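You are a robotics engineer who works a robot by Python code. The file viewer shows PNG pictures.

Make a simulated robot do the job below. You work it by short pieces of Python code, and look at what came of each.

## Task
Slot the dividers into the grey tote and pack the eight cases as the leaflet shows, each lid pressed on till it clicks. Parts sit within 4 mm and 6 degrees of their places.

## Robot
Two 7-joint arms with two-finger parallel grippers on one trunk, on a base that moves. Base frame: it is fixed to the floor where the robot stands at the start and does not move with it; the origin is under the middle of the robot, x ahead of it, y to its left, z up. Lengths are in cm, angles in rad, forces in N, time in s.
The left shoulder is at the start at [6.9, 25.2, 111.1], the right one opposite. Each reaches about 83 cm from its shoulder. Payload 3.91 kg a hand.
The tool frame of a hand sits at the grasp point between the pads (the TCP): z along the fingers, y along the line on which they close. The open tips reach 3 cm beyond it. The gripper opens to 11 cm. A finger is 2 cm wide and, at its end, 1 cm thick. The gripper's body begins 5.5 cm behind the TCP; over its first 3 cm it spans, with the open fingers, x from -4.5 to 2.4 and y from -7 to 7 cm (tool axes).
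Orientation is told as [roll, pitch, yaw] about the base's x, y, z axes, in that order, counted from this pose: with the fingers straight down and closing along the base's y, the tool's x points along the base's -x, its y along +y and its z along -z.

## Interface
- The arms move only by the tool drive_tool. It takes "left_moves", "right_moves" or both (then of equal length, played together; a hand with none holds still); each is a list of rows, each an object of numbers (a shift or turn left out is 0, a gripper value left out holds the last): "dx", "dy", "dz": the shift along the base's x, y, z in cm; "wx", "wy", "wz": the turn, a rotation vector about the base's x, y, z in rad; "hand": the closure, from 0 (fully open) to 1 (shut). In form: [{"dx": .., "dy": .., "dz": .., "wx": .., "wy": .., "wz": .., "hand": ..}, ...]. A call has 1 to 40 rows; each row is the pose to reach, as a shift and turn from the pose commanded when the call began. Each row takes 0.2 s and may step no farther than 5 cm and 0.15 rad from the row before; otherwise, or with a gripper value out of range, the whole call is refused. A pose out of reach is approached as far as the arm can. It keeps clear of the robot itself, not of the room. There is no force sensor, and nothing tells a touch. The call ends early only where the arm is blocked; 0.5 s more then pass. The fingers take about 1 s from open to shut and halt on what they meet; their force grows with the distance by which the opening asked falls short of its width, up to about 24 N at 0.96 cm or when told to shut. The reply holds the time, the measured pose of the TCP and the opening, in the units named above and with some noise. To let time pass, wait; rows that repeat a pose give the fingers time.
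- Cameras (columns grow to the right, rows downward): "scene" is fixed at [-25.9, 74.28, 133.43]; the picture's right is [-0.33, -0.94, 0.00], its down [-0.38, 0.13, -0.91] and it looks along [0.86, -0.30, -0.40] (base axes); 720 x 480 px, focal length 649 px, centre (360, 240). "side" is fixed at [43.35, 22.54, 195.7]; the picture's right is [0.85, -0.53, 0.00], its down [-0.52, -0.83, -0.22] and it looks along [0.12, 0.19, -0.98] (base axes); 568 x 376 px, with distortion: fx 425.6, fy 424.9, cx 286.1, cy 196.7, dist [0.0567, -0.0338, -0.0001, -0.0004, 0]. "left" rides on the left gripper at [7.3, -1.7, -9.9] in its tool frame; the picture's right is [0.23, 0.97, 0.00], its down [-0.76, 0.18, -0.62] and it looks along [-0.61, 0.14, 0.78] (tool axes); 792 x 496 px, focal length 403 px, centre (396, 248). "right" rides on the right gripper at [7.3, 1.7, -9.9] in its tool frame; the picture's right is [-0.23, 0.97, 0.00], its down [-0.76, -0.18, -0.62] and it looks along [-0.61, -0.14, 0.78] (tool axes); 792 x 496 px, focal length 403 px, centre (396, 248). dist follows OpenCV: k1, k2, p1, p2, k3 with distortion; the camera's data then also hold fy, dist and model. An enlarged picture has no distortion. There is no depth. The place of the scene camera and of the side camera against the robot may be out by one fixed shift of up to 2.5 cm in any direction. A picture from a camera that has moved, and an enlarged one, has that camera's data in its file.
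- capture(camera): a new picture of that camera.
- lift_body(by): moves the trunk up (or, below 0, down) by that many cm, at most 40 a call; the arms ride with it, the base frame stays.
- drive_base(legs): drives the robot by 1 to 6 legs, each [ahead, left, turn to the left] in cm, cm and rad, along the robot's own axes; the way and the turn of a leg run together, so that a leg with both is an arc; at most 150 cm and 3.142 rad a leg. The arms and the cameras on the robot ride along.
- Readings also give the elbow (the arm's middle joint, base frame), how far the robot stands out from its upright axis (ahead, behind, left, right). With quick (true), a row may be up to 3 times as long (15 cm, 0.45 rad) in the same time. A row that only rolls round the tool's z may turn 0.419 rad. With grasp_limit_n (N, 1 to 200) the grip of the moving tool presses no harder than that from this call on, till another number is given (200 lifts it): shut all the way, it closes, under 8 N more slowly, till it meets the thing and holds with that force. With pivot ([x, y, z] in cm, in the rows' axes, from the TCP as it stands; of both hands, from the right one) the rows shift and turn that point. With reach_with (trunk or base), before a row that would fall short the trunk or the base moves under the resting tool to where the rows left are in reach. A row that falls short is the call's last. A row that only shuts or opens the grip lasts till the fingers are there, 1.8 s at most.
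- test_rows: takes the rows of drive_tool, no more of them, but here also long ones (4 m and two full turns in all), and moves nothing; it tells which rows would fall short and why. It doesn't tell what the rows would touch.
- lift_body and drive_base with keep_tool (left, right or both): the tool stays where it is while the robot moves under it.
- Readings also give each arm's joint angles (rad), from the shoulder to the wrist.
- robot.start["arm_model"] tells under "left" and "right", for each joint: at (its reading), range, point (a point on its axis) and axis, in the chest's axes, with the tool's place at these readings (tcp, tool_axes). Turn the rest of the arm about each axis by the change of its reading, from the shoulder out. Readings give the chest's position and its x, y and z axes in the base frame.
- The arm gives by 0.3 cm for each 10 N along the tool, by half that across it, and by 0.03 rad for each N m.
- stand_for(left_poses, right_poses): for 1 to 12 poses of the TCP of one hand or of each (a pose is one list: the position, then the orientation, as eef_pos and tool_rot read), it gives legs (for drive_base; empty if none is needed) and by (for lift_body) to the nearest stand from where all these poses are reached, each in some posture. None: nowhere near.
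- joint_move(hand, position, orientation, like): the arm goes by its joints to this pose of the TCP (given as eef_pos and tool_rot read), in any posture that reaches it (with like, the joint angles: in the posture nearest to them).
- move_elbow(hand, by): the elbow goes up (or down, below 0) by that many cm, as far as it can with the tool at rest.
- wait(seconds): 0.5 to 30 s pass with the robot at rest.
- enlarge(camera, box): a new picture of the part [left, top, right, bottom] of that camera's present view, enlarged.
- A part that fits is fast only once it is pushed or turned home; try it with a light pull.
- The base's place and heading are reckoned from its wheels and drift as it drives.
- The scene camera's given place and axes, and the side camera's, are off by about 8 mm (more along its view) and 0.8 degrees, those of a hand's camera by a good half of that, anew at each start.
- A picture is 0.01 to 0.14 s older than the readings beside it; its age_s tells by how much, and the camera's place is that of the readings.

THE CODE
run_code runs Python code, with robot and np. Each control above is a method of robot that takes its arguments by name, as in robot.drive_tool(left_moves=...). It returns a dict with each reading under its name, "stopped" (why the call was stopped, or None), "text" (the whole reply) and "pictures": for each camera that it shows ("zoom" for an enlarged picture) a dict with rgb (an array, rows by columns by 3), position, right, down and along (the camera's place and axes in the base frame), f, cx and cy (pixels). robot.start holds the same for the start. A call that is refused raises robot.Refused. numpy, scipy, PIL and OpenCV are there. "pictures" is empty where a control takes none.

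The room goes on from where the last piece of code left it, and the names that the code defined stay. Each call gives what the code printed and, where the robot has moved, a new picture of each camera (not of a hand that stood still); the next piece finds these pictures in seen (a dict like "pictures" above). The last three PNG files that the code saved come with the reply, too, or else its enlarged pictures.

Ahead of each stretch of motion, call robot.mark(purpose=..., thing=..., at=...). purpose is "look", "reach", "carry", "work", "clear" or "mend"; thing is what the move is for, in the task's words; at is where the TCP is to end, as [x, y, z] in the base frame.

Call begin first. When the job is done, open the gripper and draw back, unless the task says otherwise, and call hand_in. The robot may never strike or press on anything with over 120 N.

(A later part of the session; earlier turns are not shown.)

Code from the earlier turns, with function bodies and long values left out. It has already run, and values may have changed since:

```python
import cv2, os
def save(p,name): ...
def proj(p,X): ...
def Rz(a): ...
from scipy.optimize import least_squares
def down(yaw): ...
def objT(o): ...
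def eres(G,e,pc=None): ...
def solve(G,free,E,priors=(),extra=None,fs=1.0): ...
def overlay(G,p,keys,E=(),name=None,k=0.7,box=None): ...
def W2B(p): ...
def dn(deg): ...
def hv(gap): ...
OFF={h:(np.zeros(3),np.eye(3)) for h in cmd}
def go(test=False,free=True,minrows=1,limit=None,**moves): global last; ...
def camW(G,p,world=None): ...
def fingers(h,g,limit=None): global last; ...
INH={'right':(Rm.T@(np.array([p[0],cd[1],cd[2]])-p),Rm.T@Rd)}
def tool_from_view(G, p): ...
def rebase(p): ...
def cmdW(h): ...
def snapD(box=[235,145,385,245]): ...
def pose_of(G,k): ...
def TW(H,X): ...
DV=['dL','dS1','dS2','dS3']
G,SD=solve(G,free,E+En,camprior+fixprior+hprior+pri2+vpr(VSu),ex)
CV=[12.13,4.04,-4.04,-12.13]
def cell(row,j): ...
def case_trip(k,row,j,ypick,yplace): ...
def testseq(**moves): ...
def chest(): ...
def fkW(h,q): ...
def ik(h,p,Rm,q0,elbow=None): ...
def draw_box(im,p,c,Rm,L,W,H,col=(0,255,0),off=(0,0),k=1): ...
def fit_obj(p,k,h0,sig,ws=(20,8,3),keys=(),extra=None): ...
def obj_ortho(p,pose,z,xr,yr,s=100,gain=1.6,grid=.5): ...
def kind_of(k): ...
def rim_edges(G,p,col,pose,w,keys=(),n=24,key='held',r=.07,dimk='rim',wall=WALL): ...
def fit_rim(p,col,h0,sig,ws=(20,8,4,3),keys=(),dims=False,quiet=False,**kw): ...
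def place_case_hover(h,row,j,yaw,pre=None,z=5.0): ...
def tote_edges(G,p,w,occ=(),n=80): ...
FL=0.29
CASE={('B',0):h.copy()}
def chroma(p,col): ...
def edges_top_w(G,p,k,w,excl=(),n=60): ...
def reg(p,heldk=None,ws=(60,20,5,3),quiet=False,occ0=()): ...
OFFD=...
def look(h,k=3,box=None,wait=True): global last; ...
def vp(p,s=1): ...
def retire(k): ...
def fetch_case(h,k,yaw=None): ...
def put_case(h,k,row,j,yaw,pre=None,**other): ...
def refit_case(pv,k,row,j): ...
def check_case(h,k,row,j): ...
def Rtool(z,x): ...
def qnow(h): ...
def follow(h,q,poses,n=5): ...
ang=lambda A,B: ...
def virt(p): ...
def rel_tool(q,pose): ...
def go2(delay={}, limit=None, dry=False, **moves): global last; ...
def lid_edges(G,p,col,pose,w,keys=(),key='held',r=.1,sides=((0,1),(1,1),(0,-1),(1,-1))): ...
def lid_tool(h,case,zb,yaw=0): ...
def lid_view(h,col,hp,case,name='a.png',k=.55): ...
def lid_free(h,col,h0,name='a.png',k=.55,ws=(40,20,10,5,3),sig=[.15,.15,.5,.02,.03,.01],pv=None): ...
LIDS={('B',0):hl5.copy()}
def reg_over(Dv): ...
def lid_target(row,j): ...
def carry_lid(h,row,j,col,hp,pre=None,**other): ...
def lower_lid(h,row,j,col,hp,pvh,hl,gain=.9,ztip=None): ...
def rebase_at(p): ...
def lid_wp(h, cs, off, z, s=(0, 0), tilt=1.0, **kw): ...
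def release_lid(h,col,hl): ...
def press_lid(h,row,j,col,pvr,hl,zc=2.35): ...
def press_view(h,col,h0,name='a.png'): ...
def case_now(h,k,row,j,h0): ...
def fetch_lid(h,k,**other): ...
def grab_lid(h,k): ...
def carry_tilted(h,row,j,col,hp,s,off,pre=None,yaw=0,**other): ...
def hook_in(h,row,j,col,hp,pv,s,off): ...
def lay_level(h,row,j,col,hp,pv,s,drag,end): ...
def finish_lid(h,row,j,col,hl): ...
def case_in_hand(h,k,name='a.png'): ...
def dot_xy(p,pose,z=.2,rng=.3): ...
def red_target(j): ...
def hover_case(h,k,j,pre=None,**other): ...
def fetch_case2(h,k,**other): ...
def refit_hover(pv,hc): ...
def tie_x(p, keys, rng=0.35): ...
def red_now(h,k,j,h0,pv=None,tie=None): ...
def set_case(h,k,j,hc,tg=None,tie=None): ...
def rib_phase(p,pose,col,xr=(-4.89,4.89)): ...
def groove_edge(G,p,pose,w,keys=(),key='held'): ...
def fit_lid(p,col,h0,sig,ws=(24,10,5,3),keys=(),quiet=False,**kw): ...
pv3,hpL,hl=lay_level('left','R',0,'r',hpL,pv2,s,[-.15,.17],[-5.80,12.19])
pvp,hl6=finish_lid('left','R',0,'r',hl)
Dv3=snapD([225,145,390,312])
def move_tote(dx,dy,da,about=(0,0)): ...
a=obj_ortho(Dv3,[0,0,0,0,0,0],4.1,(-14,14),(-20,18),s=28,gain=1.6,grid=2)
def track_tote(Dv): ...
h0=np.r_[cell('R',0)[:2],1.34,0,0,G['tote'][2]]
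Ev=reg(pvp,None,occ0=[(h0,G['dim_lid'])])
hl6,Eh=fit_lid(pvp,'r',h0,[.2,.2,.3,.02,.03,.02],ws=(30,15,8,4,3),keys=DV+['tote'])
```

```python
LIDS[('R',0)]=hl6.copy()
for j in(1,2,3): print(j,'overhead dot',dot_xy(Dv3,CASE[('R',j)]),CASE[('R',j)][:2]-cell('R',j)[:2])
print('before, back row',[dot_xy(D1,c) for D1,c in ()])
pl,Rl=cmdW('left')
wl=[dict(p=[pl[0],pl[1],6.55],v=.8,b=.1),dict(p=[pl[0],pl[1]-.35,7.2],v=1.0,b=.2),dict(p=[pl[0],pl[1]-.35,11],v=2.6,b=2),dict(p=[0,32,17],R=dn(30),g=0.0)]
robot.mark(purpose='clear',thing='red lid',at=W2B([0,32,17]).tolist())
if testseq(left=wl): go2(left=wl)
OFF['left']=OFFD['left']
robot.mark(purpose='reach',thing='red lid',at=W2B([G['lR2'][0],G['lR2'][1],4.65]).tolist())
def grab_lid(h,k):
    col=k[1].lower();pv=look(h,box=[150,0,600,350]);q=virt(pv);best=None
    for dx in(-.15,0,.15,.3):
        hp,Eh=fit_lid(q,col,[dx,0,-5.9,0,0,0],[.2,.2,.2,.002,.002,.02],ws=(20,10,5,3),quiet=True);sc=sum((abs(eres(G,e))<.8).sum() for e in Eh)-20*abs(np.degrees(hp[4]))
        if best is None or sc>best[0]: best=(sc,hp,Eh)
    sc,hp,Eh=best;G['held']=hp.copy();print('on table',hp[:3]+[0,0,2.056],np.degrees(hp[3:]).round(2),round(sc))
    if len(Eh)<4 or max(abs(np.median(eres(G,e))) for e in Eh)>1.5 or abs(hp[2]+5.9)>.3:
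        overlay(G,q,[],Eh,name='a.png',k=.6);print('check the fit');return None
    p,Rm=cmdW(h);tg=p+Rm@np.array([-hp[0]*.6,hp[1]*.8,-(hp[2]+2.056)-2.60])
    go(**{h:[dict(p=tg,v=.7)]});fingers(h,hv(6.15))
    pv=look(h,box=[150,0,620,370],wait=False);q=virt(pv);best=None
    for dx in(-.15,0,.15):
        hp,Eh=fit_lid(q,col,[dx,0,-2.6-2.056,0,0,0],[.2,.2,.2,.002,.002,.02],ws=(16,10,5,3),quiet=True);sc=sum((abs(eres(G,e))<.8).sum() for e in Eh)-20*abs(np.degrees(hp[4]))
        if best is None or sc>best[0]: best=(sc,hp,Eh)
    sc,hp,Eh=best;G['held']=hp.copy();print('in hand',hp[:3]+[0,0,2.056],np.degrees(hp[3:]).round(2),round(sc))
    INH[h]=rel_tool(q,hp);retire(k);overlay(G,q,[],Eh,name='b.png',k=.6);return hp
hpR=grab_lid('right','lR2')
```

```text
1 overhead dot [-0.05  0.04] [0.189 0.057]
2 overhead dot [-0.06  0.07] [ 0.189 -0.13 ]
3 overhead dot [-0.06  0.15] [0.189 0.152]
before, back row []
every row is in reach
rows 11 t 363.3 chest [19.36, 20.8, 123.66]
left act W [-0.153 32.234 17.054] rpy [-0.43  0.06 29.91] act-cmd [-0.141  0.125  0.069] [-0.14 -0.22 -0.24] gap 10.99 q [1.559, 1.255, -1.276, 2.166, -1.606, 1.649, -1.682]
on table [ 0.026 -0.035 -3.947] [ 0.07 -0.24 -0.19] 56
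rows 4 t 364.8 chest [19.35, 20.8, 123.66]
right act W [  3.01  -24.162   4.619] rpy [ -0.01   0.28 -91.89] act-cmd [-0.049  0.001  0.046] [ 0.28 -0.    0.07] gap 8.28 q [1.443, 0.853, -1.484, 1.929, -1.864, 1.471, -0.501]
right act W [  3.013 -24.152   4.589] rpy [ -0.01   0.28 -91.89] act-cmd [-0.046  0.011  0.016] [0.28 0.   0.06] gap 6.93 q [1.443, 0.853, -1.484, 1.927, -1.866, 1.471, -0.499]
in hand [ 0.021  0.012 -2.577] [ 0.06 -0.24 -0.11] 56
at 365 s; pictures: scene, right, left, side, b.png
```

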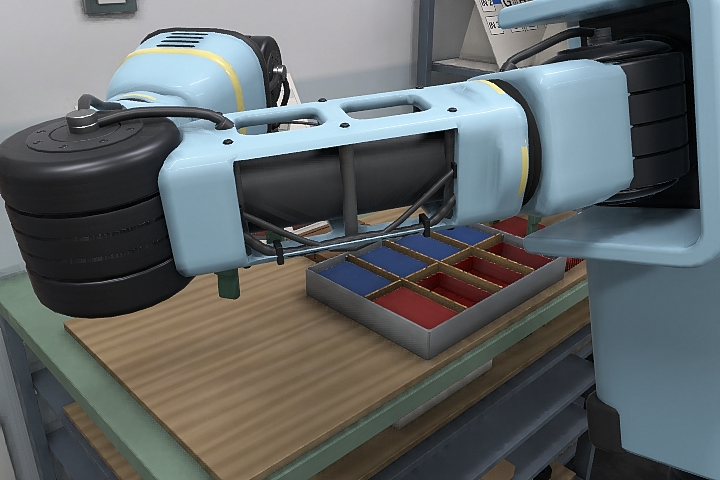

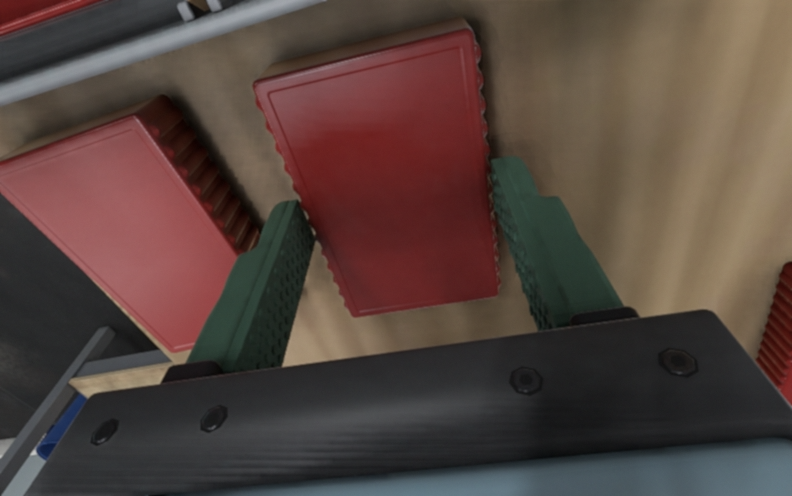

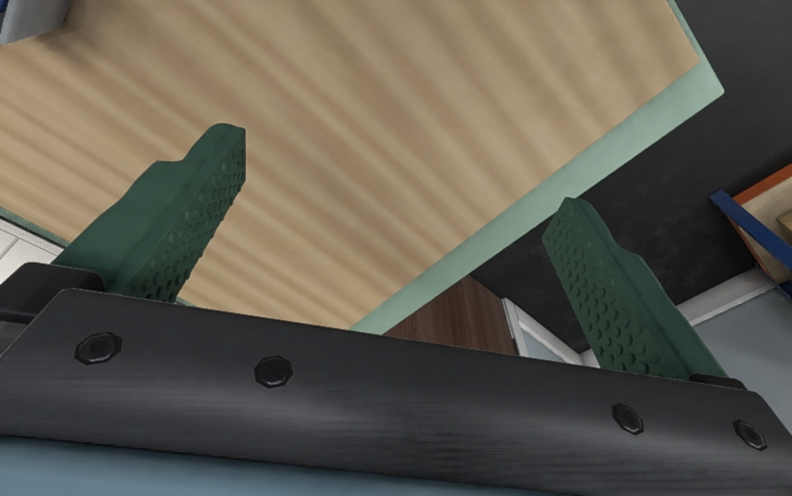

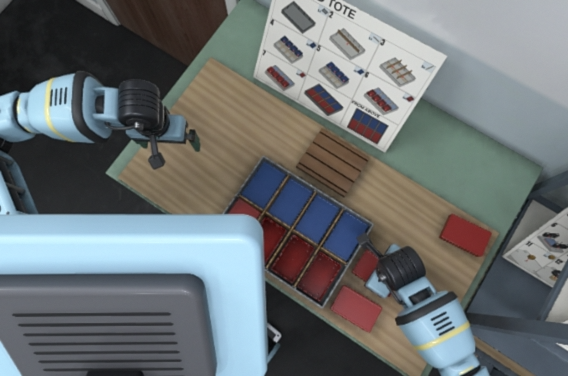

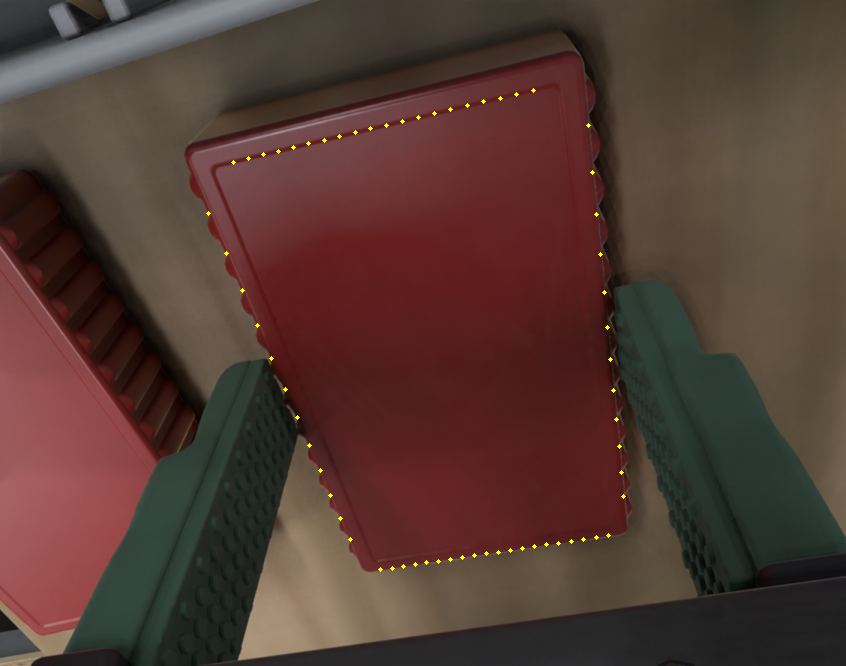

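```python
Dv4=snapD([225,145,390,312]);Dv4['vk']='v_D4';G['v_D4']=np.zeros(6);track_tote(Dv4);G['v_D4']=np.zeros(6);Ev=reg_over(Dv4)
# the dividers' own small shifts within their slots
H,SD=solve(G,DV,[dict(e,key=e['k']) for e in Ev if e['k'] in DV],[(k,G[k].copy(),np.array([.1 if k=='dL' else 1e-4,1e-4 if k=='dL' else .1,1e-4,1e-5,1e-5,.01])) for k in DV])
for k in DV: print(k,H[k]-G[k])
ims=[]
for j in(1,2,3):
    c=CASE[('R',j)];print(j,'dot',dot_xy(Dv4,c));cc=np.r_[cell('R',j),0,0,G['tote'][2]]
    ims.append(obj_ortho(Dv4,cc,2.8,(-6.5,6.5),(-4.4,4.4),s=55,gain=2.0))
ims.append(obj_ortho(Dv4,np.r_[cell('B',3),0,0,G['tote'][2]],3.1,(-6.5,6.5),(-4.4,4.4),s=55,gain=2.0))
save(np.vstack([np.hstack(ims[:2]),np.hstack(ims[2:])]),'a.png')
```

```text
[ 0.079  0.008 -0.067 -0.     0.001  0.   ] [('dL', 64, -0.77), ('dL', 64, 0.3), ('dS1', 45, -0.43), ('dS1', 45, -0.65), ('dS2', 74, -2.25), ('dS2', 74, -0.2), ('dS3', 74, -0.92), ('tote', 247, 0.12)]
tote moved [ 0.003 -0.001] 0.0 -> [ 0.249 -0.886  0.009]
[ 0.081  0.007 -0.067 -0.     0.001  0.   ] [('dL', 64, -0.77), ('dL', 64, 0.3), ('dS1', 45, -0.43), ('dS1', 45, -0.65), ('dS2', 74, -2.25), ('dS2', 74, -0.2), ('dS3', 74, -0.92), ('tote', 247, 0.12)]
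dL [-0.019 -0.     0.    -0.     0.     0.   ]
dS1 [ 0.    -0.011  0.     0.    -0.     0.   ]
dS2 [-0.     0.034  0.     0.     0.    -0.004]
dS3 [ 0.    -0.037  0.     0.    -0.    -0.   ]
1 dot [-0.05  0.05]
2 dot [-0.06  0.07]
3 dot [-0.06  0.15]
at 365 s; pictures: a.png
```

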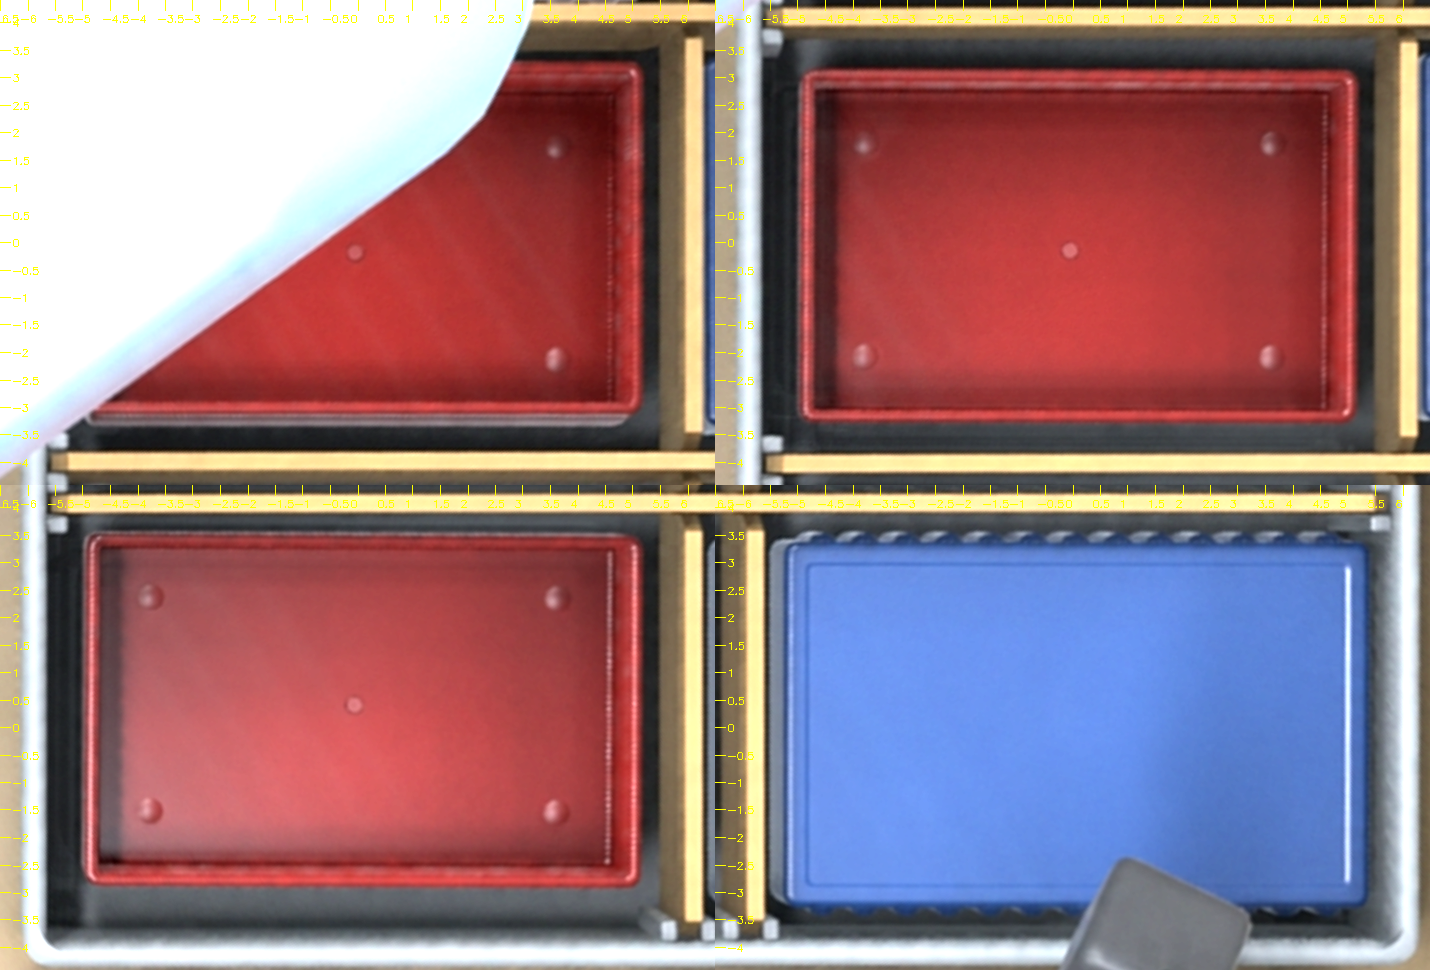

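```python
for k in DV: G[k]=H[k].copy()
for j,dy in((1,.05),(2,.08),(3,.16)): CASE[('R',j)][:2]+=[.02,dy]
def nominal(row,j): return TW(G,[5.87*(1 if row=='B' else -1),CV[j],FL])[:2]
s=np.array([-1,-1])
pv1,hpR,hl=carry_tilted('right','R',2,'r',hpR,s,[.06,-.10])
print('dots',dot_xy(pv1,CASE[('R',1)]),dot_xy(pv1,CASE[('R',3)]),nominal('R',2))
```

```text
every row is in reach
rows 19 t 369.5 chest [19.5, 20.77, 123.68]
right act W [-5.697 -5.521  8.611] rpy [ 3.52 -1.94  0.48] act-cmd [-0.09  -0.163  0.072] [-0.12  0.23 -0.15] gap 6.92 q [1.56, 0.428, -1.592, 2.122, -1.874, 1.525, -1.496]
lid top centre [ 0.01   0.011 -2.582] [ 0.16 -0.22 -0.09] [((0, 1), 20, -0.1, 0.1), ((1, 1), 10, 0.2, 1.0), ((1, -1), 12, 0.4, 0.6), ('groove', 20, -0.0, 0.1)]
reg [ 0.018  0.123 -0.069 -0.004 -0.002 -0.001] sd [0.014 0.01  0.011 0.    0.001 0.   ] [('dL', 22, -0.0), ('dL', 21, 0.2), ('dS1', 49, -1.3), ('dS1', 51, -0.3), ('dS2', 34, 0.0), ('dS2', 37, -0.6), ('dS3', 7, -1.6), ('dS3', 7, 0.3), ('tote', 46, 0.0)] 
tool [-5.668 -5.424  8.59 ] [ 3.34 -2.04  0.42]
lid [-5.487 -5.136  3.964] [ 3.5  -2.25  0.31] case [-5.505 -5.029  0.282] 0.58 tips z 5.59
dots [-0.05  0.02] [-0.07 -0.07] [-5.584 -4.979]
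at 370 s; pictures: scene, right, side, a.png
```

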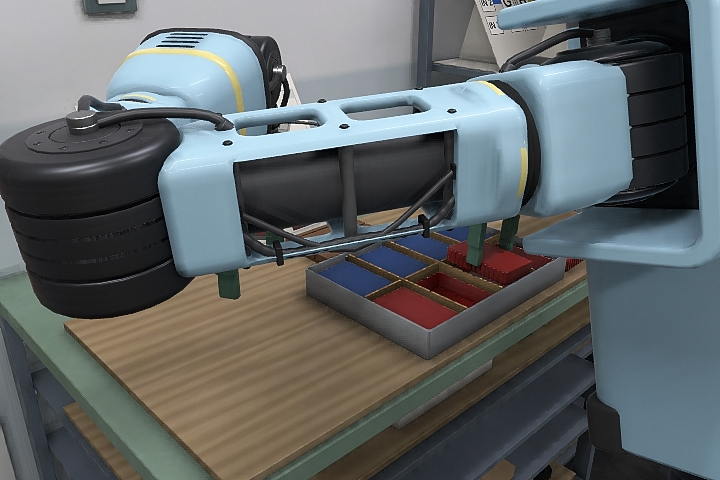

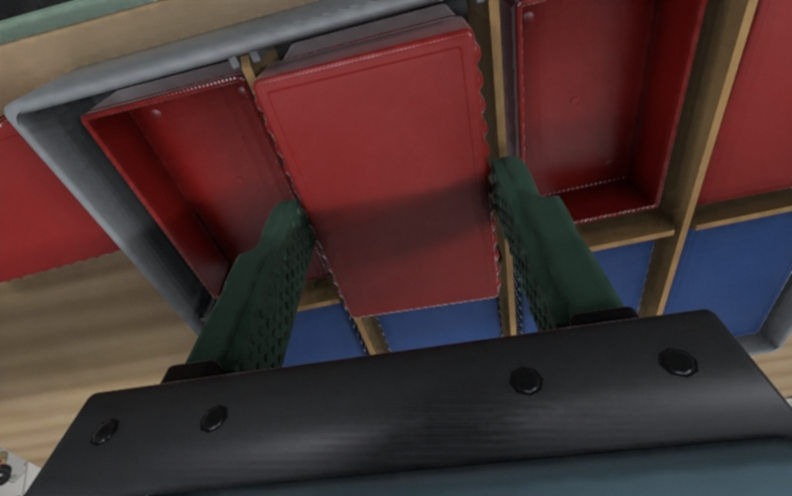

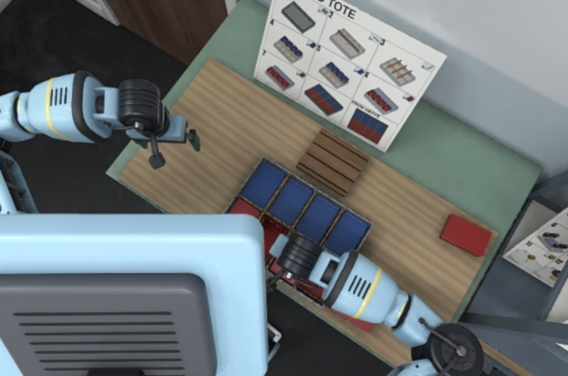

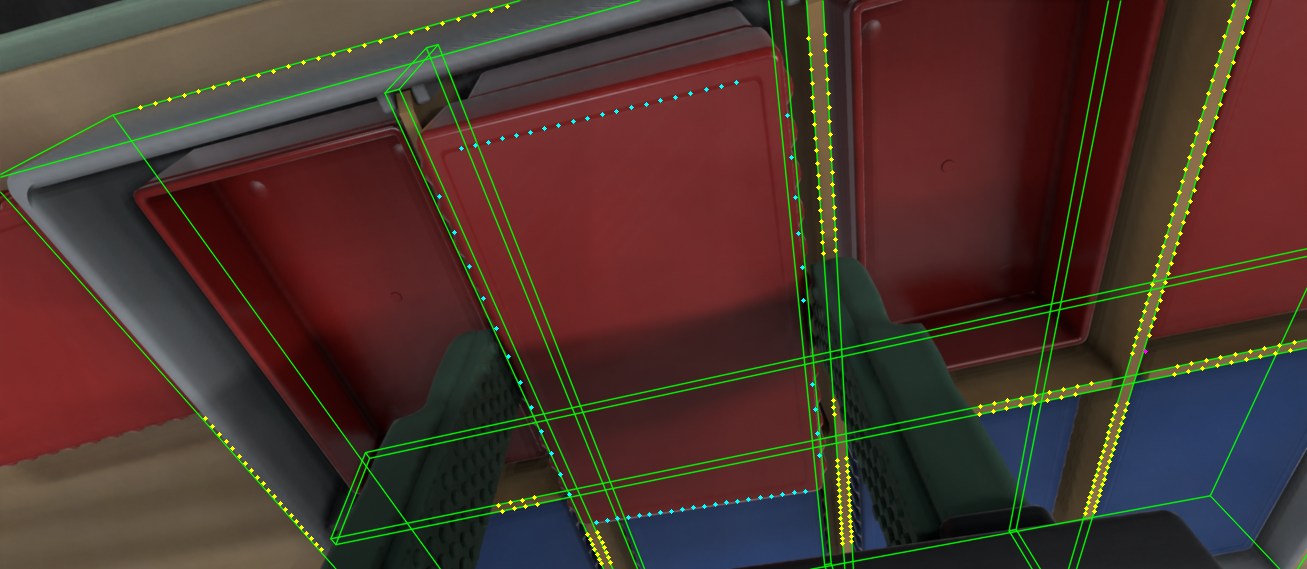

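```python
CASE[('R',2)][0]-=.025
pv2,hpR,hl=hook_in('right','R',2,'r',hpR,pv1,s,[-.065,-.11])
```

```text
rows 5 t 371.2 chest [19.5, 20.76, 123.68]
right act W [-5.775 -5.595  7.985] rpy [ 3.86 -2.17  0.95] act-cmd [-0.049 -0.217  0.142] [0.02 0.15 0.13] gap 6.92 q [1.548, 0.431, -1.604, 2.126, -1.899, 1.515, -1.499]
lid top centre [ 0.012  0.009 -2.585] [ 0.14 -0.24 -0.1 ] [((0, 1), 20, -0.1, 0.1), ((1, 1), 11, 0.3, 0.8), ((1, -1), 11, 0.1, 0.6), ('groove', 20, -0.1, 0.1)]
reg [-0.058  0.191 -0.123 -0.005 -0.002 -0.003] sd [0.013 0.01  0.01  0.    0.001 0.   ] [('dL', 21, -0.0), ('dL', 20, 0.2), ('dS1', 46, -1.2), ('dS1', 48, -0.3), ('dS2', 28, -0.1), ('dS2', 30, -1.0), ('dS3', 6, -1.9), ('dS3', 6, 0.7), ('tote', 48, 0.1)] 
tool [-5.82  -5.48   7.882] [ 3.55 -2.26  0.78]
lid [-5.622 -5.176  3.255] [ 3.7  -2.49  0.67] case [-5.53  -5.029  0.282] 0.58 tips z 4.882
at 372 s; pictures: scene, right, side, a.png
```

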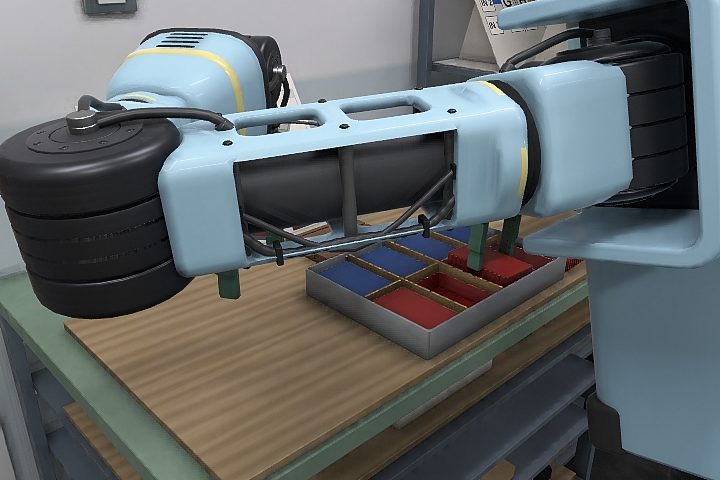

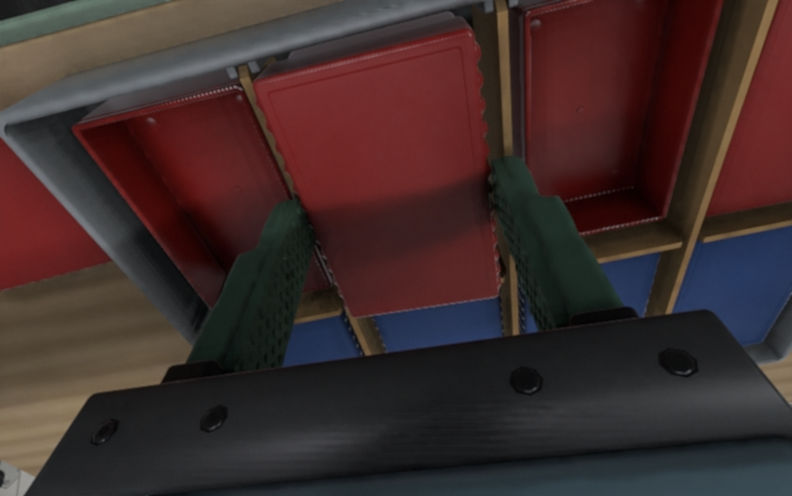

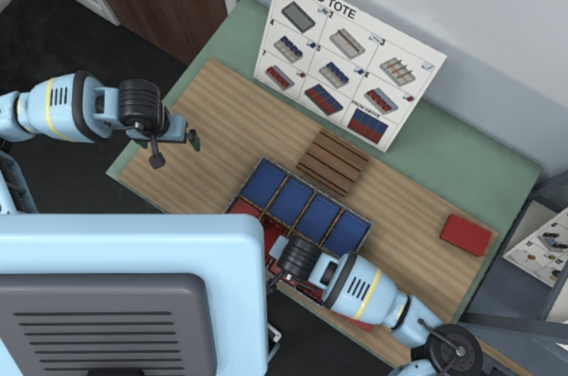

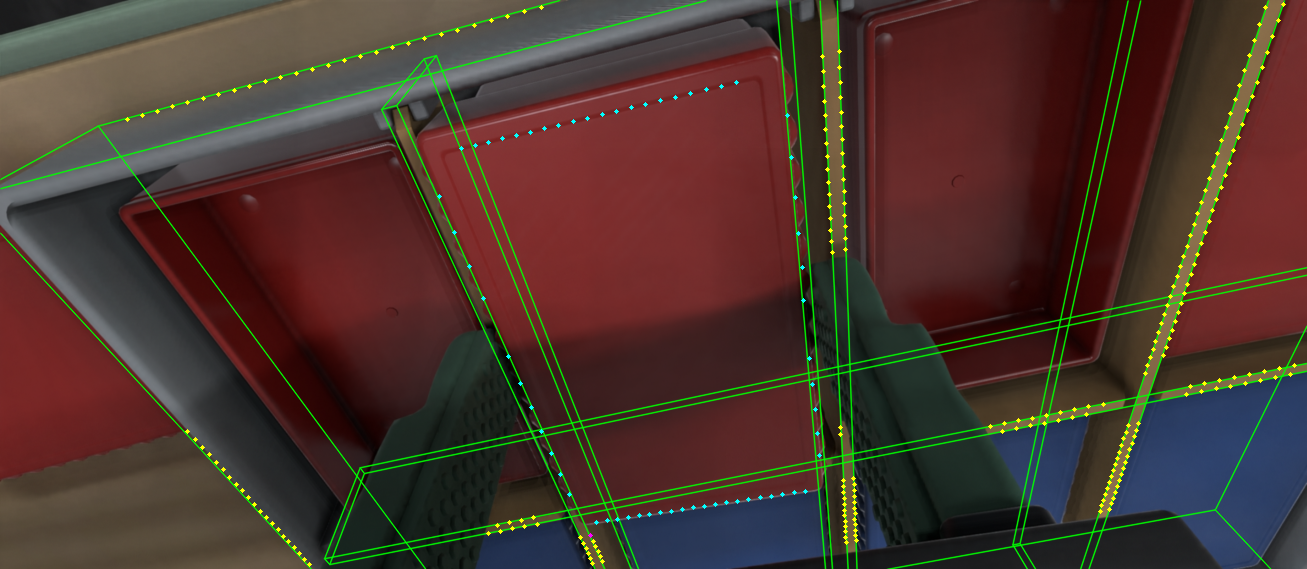

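```python
def lid_free(h,col,h0,name='a.png',k=.55,ws=(12,8,4,3),sig=[.1,.1,.4,.02,.03,.015],pv=None,starts=None):
    if pv is None: pv=look(h)
    Ev=reg(pv,None,occ0=[(h0,G['dim_lid'])]);best=None
    for dz,ry in (starts or [(0,0)]):
        g=np.array(h0,float);g[2]+=dz;g[4]+=np.radians(ry);g[0]-=1.7*np.radians(ry)
        hl,Eh=fit_lid(pv,col,g,sig,ws=ws,keys=DV+['tote'],quiet=True);sc=sum((abs(eres(G,e))<.8).sum() for e in Eh)-40*np.linalg.norm(hl[:2]-h0[:2])
        if best is None or sc>best[0]: best=(sc,hl,Eh)
    sc,hl,Eh=best;G['held']=hl.copy();Rm,c=objT(hl)
    print('lid top centre',c+Rm[:,2]*2.056,np.degrees(hl[3:]).round(2),[(len(e['q']),float(np.median(eres(G,e)).round(1))) for e in Eh],'score',round(sc))
    im=overlay(G,pv,['tote']+DV,Ev+Eh,k=k)
    if name: save(im,name)
    return pv,hl
def release_lid(h,col,hl):
    robot.mark(purpose='clear',thing='red lid',at=W2B(cmdW(h)[0]).tolist())
    fingers(h,hv(7.5));pv=look(h,wait=False)
    return lid_free(h,col,np.r_[hl[:2],1.86,0,0,hl[5]],pv=pv,starts=[(0,0),(-.2,2.2),(-.2,-2.2),(-.45,0)])
def press_lid(h,row,j,col,pvr,hl,zc=2.35):
    rebase(pvr);p,Rm=cmdW(h);Rm0,c0=objT(hl);c=c0+Rm0[:,2]*2.056
    robot.mark(purpose='work',thing='red lid (press it on)',at=W2B([c[0],c[1],6.4]).tolist())
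    go(**{h:[dict(p=p+[0,0,.4],v=.4,b=.05),dict(p=[c[0],c[1],p[2]+.4],R=down(G['tote'][2]),g=hv(3.6),b=.1),dict(p=[c[0],c[1],6.9],v=.6,b=.2),dict(p=[c[0]-.03,c[1],3+zc],v=.35)]})
    pv,hl2=press_view(h,col,np.r_[c[:2],1.34,0,0,hl[5]]);LIDS[(row,j)]=hl2.copy();print('off nominal',hl2[:2]-nominal(row,j));return pv,hl2
pv3,hpR,hl=lay_level('right','R',2,'r',hpR,pv2,s,[.14,.17],nominal('R',2)+[.03,0])
```

```text
rows 10 t 374.0 chest [19.5, 20.76, 123.68]
right act W [-5.695 -4.874  7.196] rpy [0.15 0.19 0.88] act-cmd [-0.234  0.005 -0.087] [0.01 0.01 0.14] gap 6.92 q [1.553, 0.375, -1.616, 2.056, -1.854, 1.557, -1.51]
lid top centre [ 0.002  0.008 -2.555] [ 0.24 -0.08 -0.04] [((0, 1), 20, -0.1, 0.1), ((1, 1), 11, -0.0, 0.7), ((1, -1), 12, 0.6, 1.0), ('groove', 20, -0.1, 0.2)]
reg [ 0.131 -0.061  0.089 -0.003  0.     0.   ] sd [0.016 0.01  0.009 0.    0.001 0.   ] [('dL', 16, -0.1), ('dL', 17, 0.2), ('dS1', 31, -1.6), ('dS1', 35, -0.4), ('dS2', 22, 0.7), ('dS2', 23, -2.3), ('dS3', 23, -1.7), ('dS3', 26, 0.6), ('tote', 49, -0.3)] 
tool [-5.56  -4.969  7.286] [-0.02  0.22  0.87]
lid [-5.573 -4.954  2.675] [0.23 0.14 0.83] case [-5.53  -5.029  0.282] 0.58 tips z 4.286
at 375 s; pictures: scene, right, side, a.png
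```

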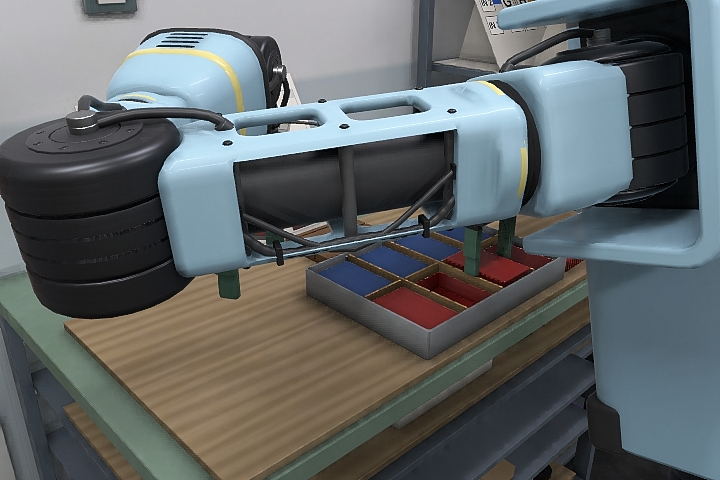

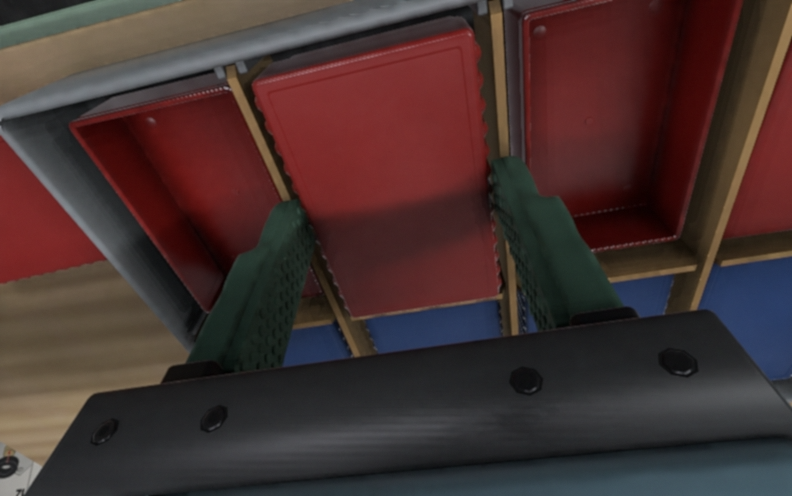

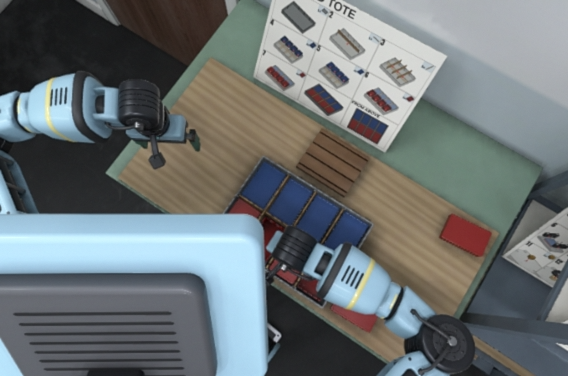

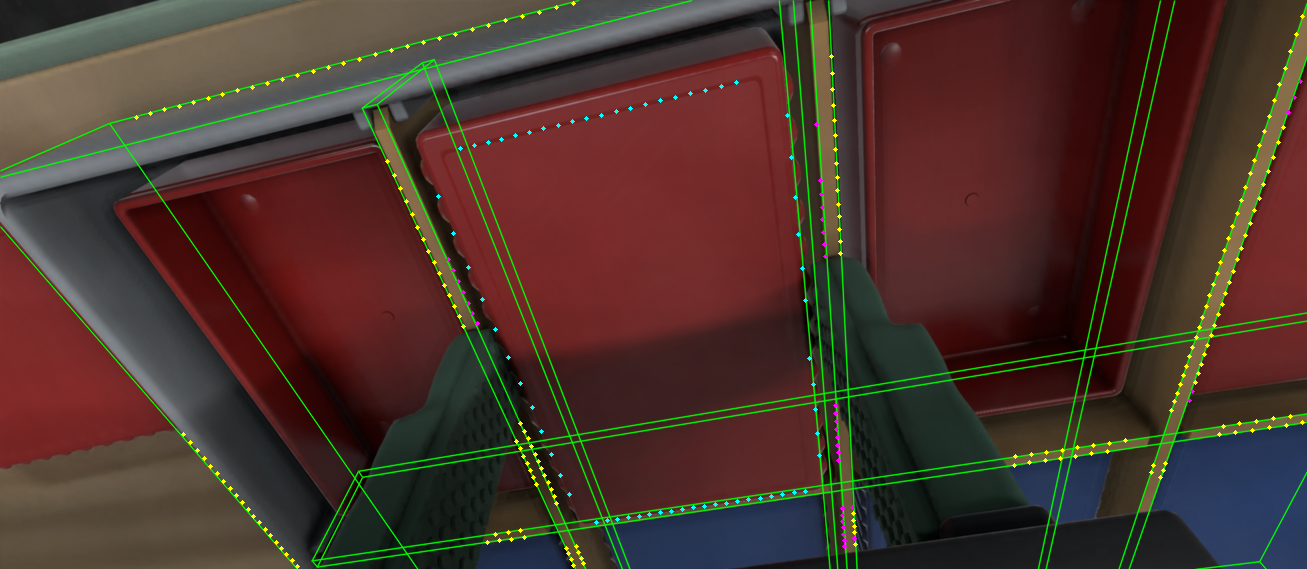

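```python
pvp,hl6=finish_lid('right','R',2,'r',hl)
```

```text
right act W [-5.683 -4.871  7.205] rpy [0.15 0.2  0.86] act-cmd [-0.222  0.008 -0.078] [0.01 0.01 0.13] gap 7.55 q [1.553, 0.375, -1.616, 2.054, -1.854, 1.557, -1.51]
reg [ 0.123 -0.058  0.071 -0.003 -0.    -0.   ] sd [0.016 0.009 0.01  0.    0.001 0.   ] [('dL', 32, 0.4), ('dL', 32, -0.0), ('dS1', 31, -1.7), ('dS1', 35, -0.4), ('dS2', 24, 0.0), ('dS2', 35, -2.0), ('dS3', 19, -1.8), ('dS3', 29, 0.8), ('tote', 50, -0.3)] 
tool [-5.559 -4.961  7.282] [-0.03  0.19  0.86]
lid top centre [-5.562 -4.928  3.728] [-0.05 -2.11  0.78] [(20, -0.1), (11, 0.3), (12, 0.2), (20, -0.0)] score 58
rows 10 t 377.4 chest [19.2, 20.58, 123.73]
right act W [-5.673 -4.977  6.387] rpy [0.08 0.04 0.38] act-cmd [-0.18  -0.13   1.036] [-0.09  0.05 -0.02] gap 3.58 q [1.538, 0.374, -1.628, 2.042, -1.874, 1.546, -1.508]
reg [ 0.092  0.17   0.036 -0.003  0.003 -0.001] sd [0.018 0.008 0.011 0.    0.001 0.   ] [('dL', 33, 0.1), ('dL', 31, 0.3), ('dS1', 22, -1.5), ('dS1', 26, -0.4), ('dS2', 29, 0.5), ('dS2', 18, -3.0), ('dS3', 13, -3.0), ('dS3', 20, 0.8), ('tote', 47, -0.3)] 
tool [-5.55  -4.94   6.434] [-0.11 -0.09  0.39]
lid top centre [-5.54  -4.887  3.421] [-0.12  0.08  0.76] [(15, 0.0), (7, -0.1), (5, 0.0), (20, -0.0)] score 45
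tips z 3.434 cmd 2.350 force ~36 N
off nominal [0.041 0.087]
at 378 s; pictures: scene, right, side, a.png
```

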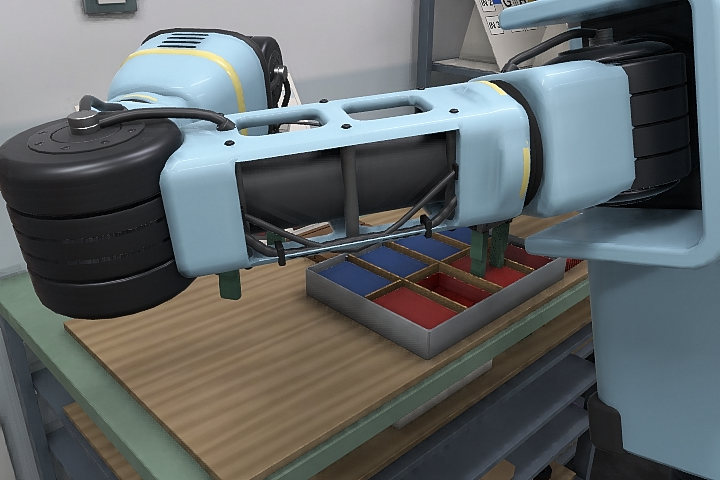

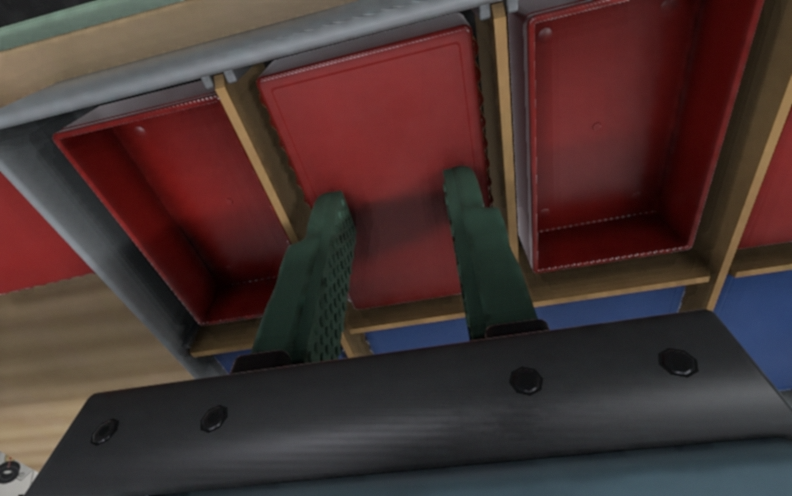

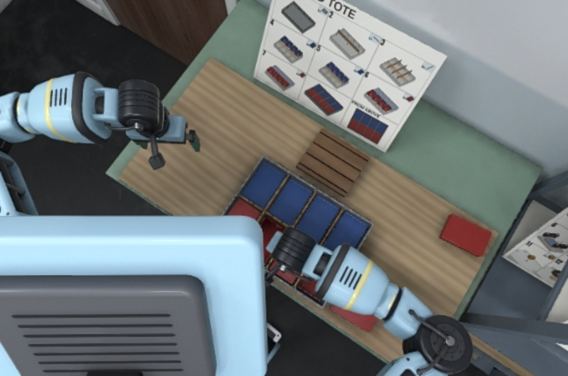

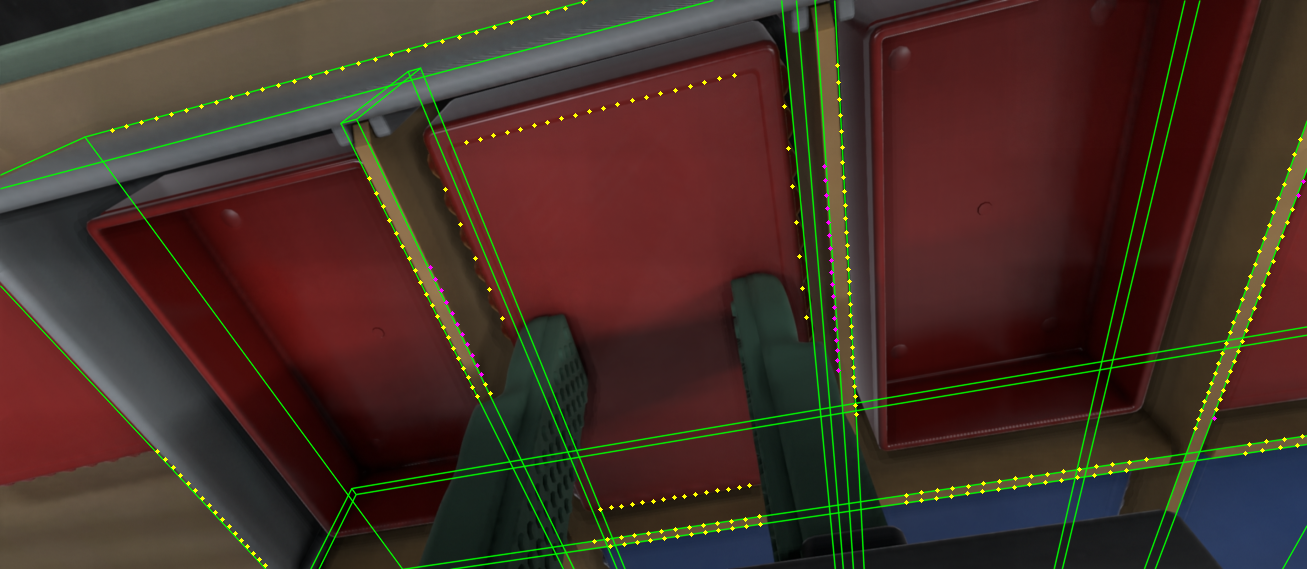

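```python
def refit_dividers(views):
    Es=[]
    for pp in views: Es+=[dict(e,wt=.5) for e in tote_edges(G,pp,4,[(np.r_[tool_from_view(G,pp)[0][:2],2.6,0,0,0],G['dim_lid'])] if pp['gap']>6 else [])]
    pri=[(k,G[k].copy(),np.array([.05 if k=='dL' else 1e-4,1e-4 if k=='dL' else .05,1e-4,1e-5,1e-5,.004])) for k in DV]
    for pp in views: pri+=vp(pp)
    H,SD=solve(G,DV+[pp['vk'] for pp in views],Es,pri)
    for k in DV: print(k,H[k]-G[k]);G[k]=H[k]
    for pp in views: G[pp['vk']]=H[pp['vk']]
refit_dividers([pv2,pv3,pvp])
for j in(1,3): print(j,[dot_xy(pp,CASE[('R',j)]) for pp in(pv2,pv3,pvp)],CASE[('R',j)][:2]-nominal('R',j))
h='right';OFF[h]=OFFD[h];p,Rm=cmdW(h);c=CASE[('R',3)];nm=nominal('R',3);Rt=down(G['tote'][2])
robot.mark(purpose='mend',thing='red case (centre it in its cell)',at=W2B([nm[0],nm[1],4.35]).tolist())
w=[dict(p=[p[0],p[1],6.6],v=1.2,b=.3),dict(p=[p[0],p[1],8.3],v=2,b=.8,g=hv(3.0)),dict(p=[c[0]-.1,c[1]-.05,8.3],R=Rt,b=.8),dict(p=[c[0]-.1,c[1]-.05,4.35],v=1.8)]
go(right=w);fingers(h,hv(4.45))
go(right=[dict(p=[c[0]-.1,c[1]-.17,4.6],v=.25,b=.1),dict(p=[c[0]-.1,nm[1]+.02,4.33],v=.2)])
pvc=red_now(h,'cR_flip',3,np.r_[c[0],nm[1],0,0,0,G['tote'][2]]);print(CASE[('R',3)][:2]-nm)
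```

```text
dL [-0.024 -0.    -0.     0.     0.     0.   ]
dS1 [ 0.    -0.038  0.     0.     0.     0.002]
dS2 [ 0.    -0.067  0.     0.     0.     0.001]
dS3 [-0.    -0.009  0.    -0.     0.    -0.001]
1 [array([-0.07, -0.03]), array([-0.07, -0.03]), array([-0.07, -0.03])] [0.159 0.106]
3 [array([-0.08, -0.11]), array([-0.09, -0.11]), array([-0.08, -0.12])] [0.159 0.312]
rows 8 t 379.8 chest [19.28, 20.76, 123.75]
right act W [ -5.524 -12.809   4.445] rpy [-0.24  0.13  0.44] act-cmd [-0.102 -0.082  0.075] [-0.24  0.13 -0.08] gap 2.97 q [1.52, 0.614, -1.672, 2.147, -1.922, 1.484, -1.627]
right act W [ -5.516 -12.799   4.467] rpy [-0.24  0.11  0.44] act-cmd [-0.094 -0.072  0.097] [-0.24  0.11 -0.08] gap 4.01 q [1.52, 0.614, -1.672, 2.149, -1.922, 1.484, -1.627]
rows 4 t 386.1 chest [19.28, 20.77, 123.76]
right act W [ -5.392 -13.078   4.398] rpy [-0.17  0.09  0.42] act-cmd [ 0.029 -0.109  0.048] [-0.17  0.09 -0.1 ] gap 4.01 q [1.52, 0.621, -1.672, 2.152, -1.923, 1.482, -1.63]
reg [-0.08   0.017  0.028  0.002 -0.001  0.001] sd [0.021 0.012 0.02  0.001 0.002 0.001] [('dS2', 4, -1.6), ('dS2', 10, -0.9), ('dS3', 25, -0.6), ('dS3', 21, -0.5), ('tote', 14, -0.1)] 
tool [ -5.475 -13.04    4.43 ] [-0.07  0.04  0.48]
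rim [ -5.444 -13.051   0.245] 0.17 by dot [ -5.465 -13.039] target [ -5.716 -13.019] [(21, 0.0), (11, -0.1), (24, 0.1), (12, -0.1)]
[0.046 0.03 ]
at 387 s; pictures: scene, right, side, a.png
```

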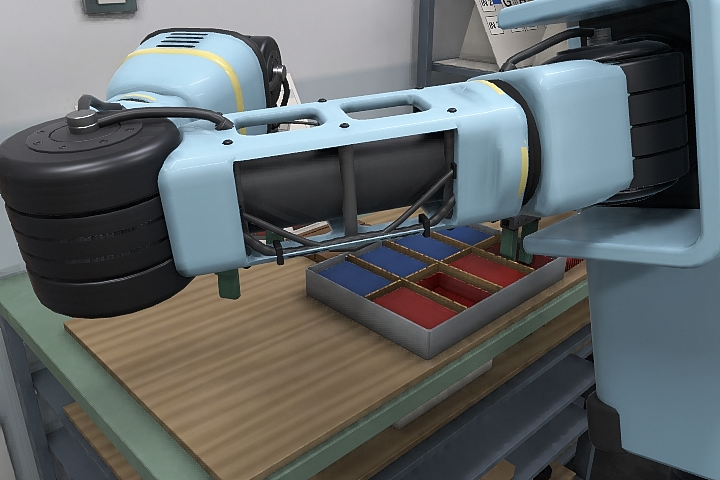

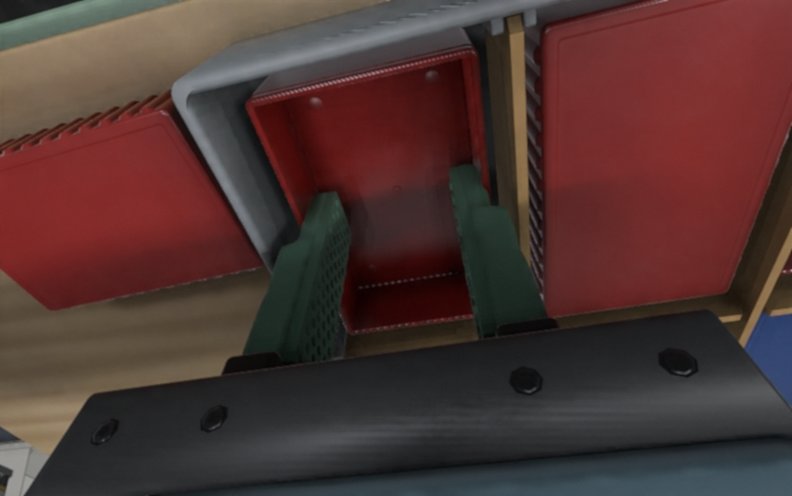

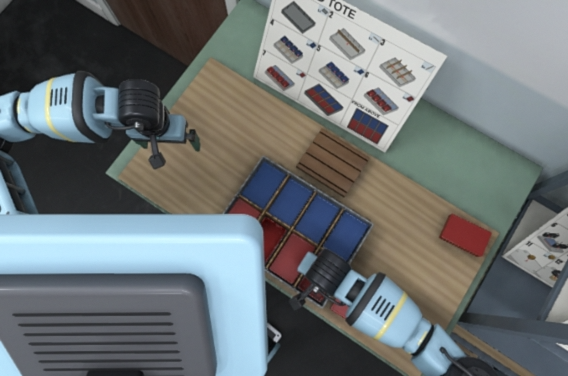

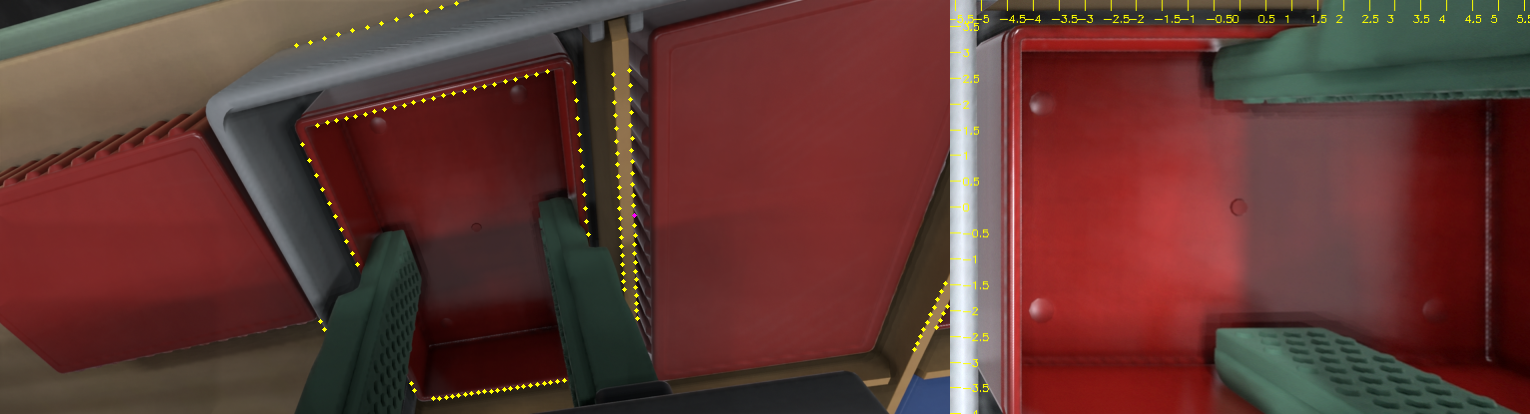

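```python
robot.mark(purpose='clear',thing='red case',at=W2B([nm[0],nm[1],9]).tolist())
fingers(h,hv(3.0))
pvc=red_now(h,'cR_flip',3,CASE[('R',3)],pv=look(h,wait=False));print(CASE[('R',3)][:2]-nm)
CASE[('R',1)][:2]+=[-.043,-.05]
hpR=fetch_lid('right','lR3')
if hpR is not None:
    s=np.array([1,1])
    pv1,hpR,hl=carry_tilted('right','R',3,'r',hpR,s,[.15,.04])
```

```text
right act W [ -5.54  -13.001   4.281] rpy [-0.21  0.08  0.44] act-cmd [-0.118 -0.033 -0.069] [-0.21  0.08 -0.08] gap 2.99 q [1.518, 0.621, -1.674, 2.152, -1.925, 1.48, -1.63]
reg [ 0.047 -0.076  0.034  0.002 -0.001  0.   ] sd [0.021 0.011 0.018 0.001 0.002 0.001] [('dS2', 3, -1.7), ('dS2', 9, -0.9), ('dS3', 31, -0.8), ('dS3', 34, -0.5), ('tote', 16, -0.3)] 
tool [ -5.484 -13.052   4.318] [-0.09  0.03  0.46]
rim [ -5.446 -13.054   0.248] 0.14 by dot [ -5.468 -13.039] target [ -5.716 -13.019] [(17, 0.1), (12, -0.1), (24, 0.0), (11, -0.1)]
[0.043 0.03 ]
every row is in reach
rows 17 t 391.1 chest [19.32, 20.73, 123.8]
right act W [ -7.065 -24.355   5.936] rpy [ -0.3    0.14 -86.79] act-cmd [-0.056 -0.186  0.016] [ 0.12  0.31 -0.12] gap 8.32 q [1.436, 1.012, -1.553, 2.299, -1.918, 1.48, -0.365]
on table [-0.092  0.002 -3.819] [ 0.12 -0.17 -0.24] 57
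rows 4 t 392.6 chest [19.34, 20.74, 123.78]
right act W [ -6.972 -24.204   4.56 ] rpy [ -0.35   0.11 -86.66] act-cmd [ 0.039 -0.089 -0.141] [0.09 0.35 0.  ] gap 8.32 q [1.414, 1.002, -1.567, 2.283, -1.95, 1.463, -0.365]
right act W [ -7.048 -24.284   4.689] rpy [ -0.2    0.09 -86.73] act-cmd [-0.037 -0.169 -0.012] [ 0.08  0.21 -0.07] gap 6.93 q [1.415, 1.004, -1.566, 2.285, -1.948, 1.464, -0.365]
in hand [ 0.036  0.017 -2.678] [ 0.13 -0.15 -0.26] 55
every row is in reach
rows 18 t 397.1 chest [19.44, 20.72, 123.61]
right act W [ -5.205 -12.8     8.626] rpy [-3.94  2.49  0.27] act-cmd [-0.01  -0.18  -0.016] [-0.12 -0.07 -0.04] gap 6.93 q [1.585, 0.578, -1.593, 2.145, -1.78, 1.62, -1.614]
lid top centre [ 0.031  0.009 -2.687] [ 0.32 -0.07 -0.26] [((0, 1), 20, -0.1, 0.1), ((1, 1), 12, 0.2, 0.6), ((1, -1), 12, 0.2, 0.5), ('groove', 20, -0.1, 0.1)]
reg [ 0.05  -0.023  0.08   0.003 -0.     0.002] sd [0.022 0.019 0.018 0.001 0.001 0.001] [('dL', 13, 0.1), ('dL', 12, 0.1), ('dS2', 34, -1.2), ('dS2', 37, -1.4), ('dS3', 28, -1.0), ('dS3', 26, -0.2), ('tote', 12, -1.6)] 
tool [ -5.167 -12.787   8.692] [-3.8   2.39  0.41]
lid [ -5.33  -13.081   3.96 ] [-3.48  2.31  0.15] case [ -5.548 -13.039   0.282] 0.14 tips z 5.692
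at 398 s; pictures: scene, right, side, b.png, a.png
```

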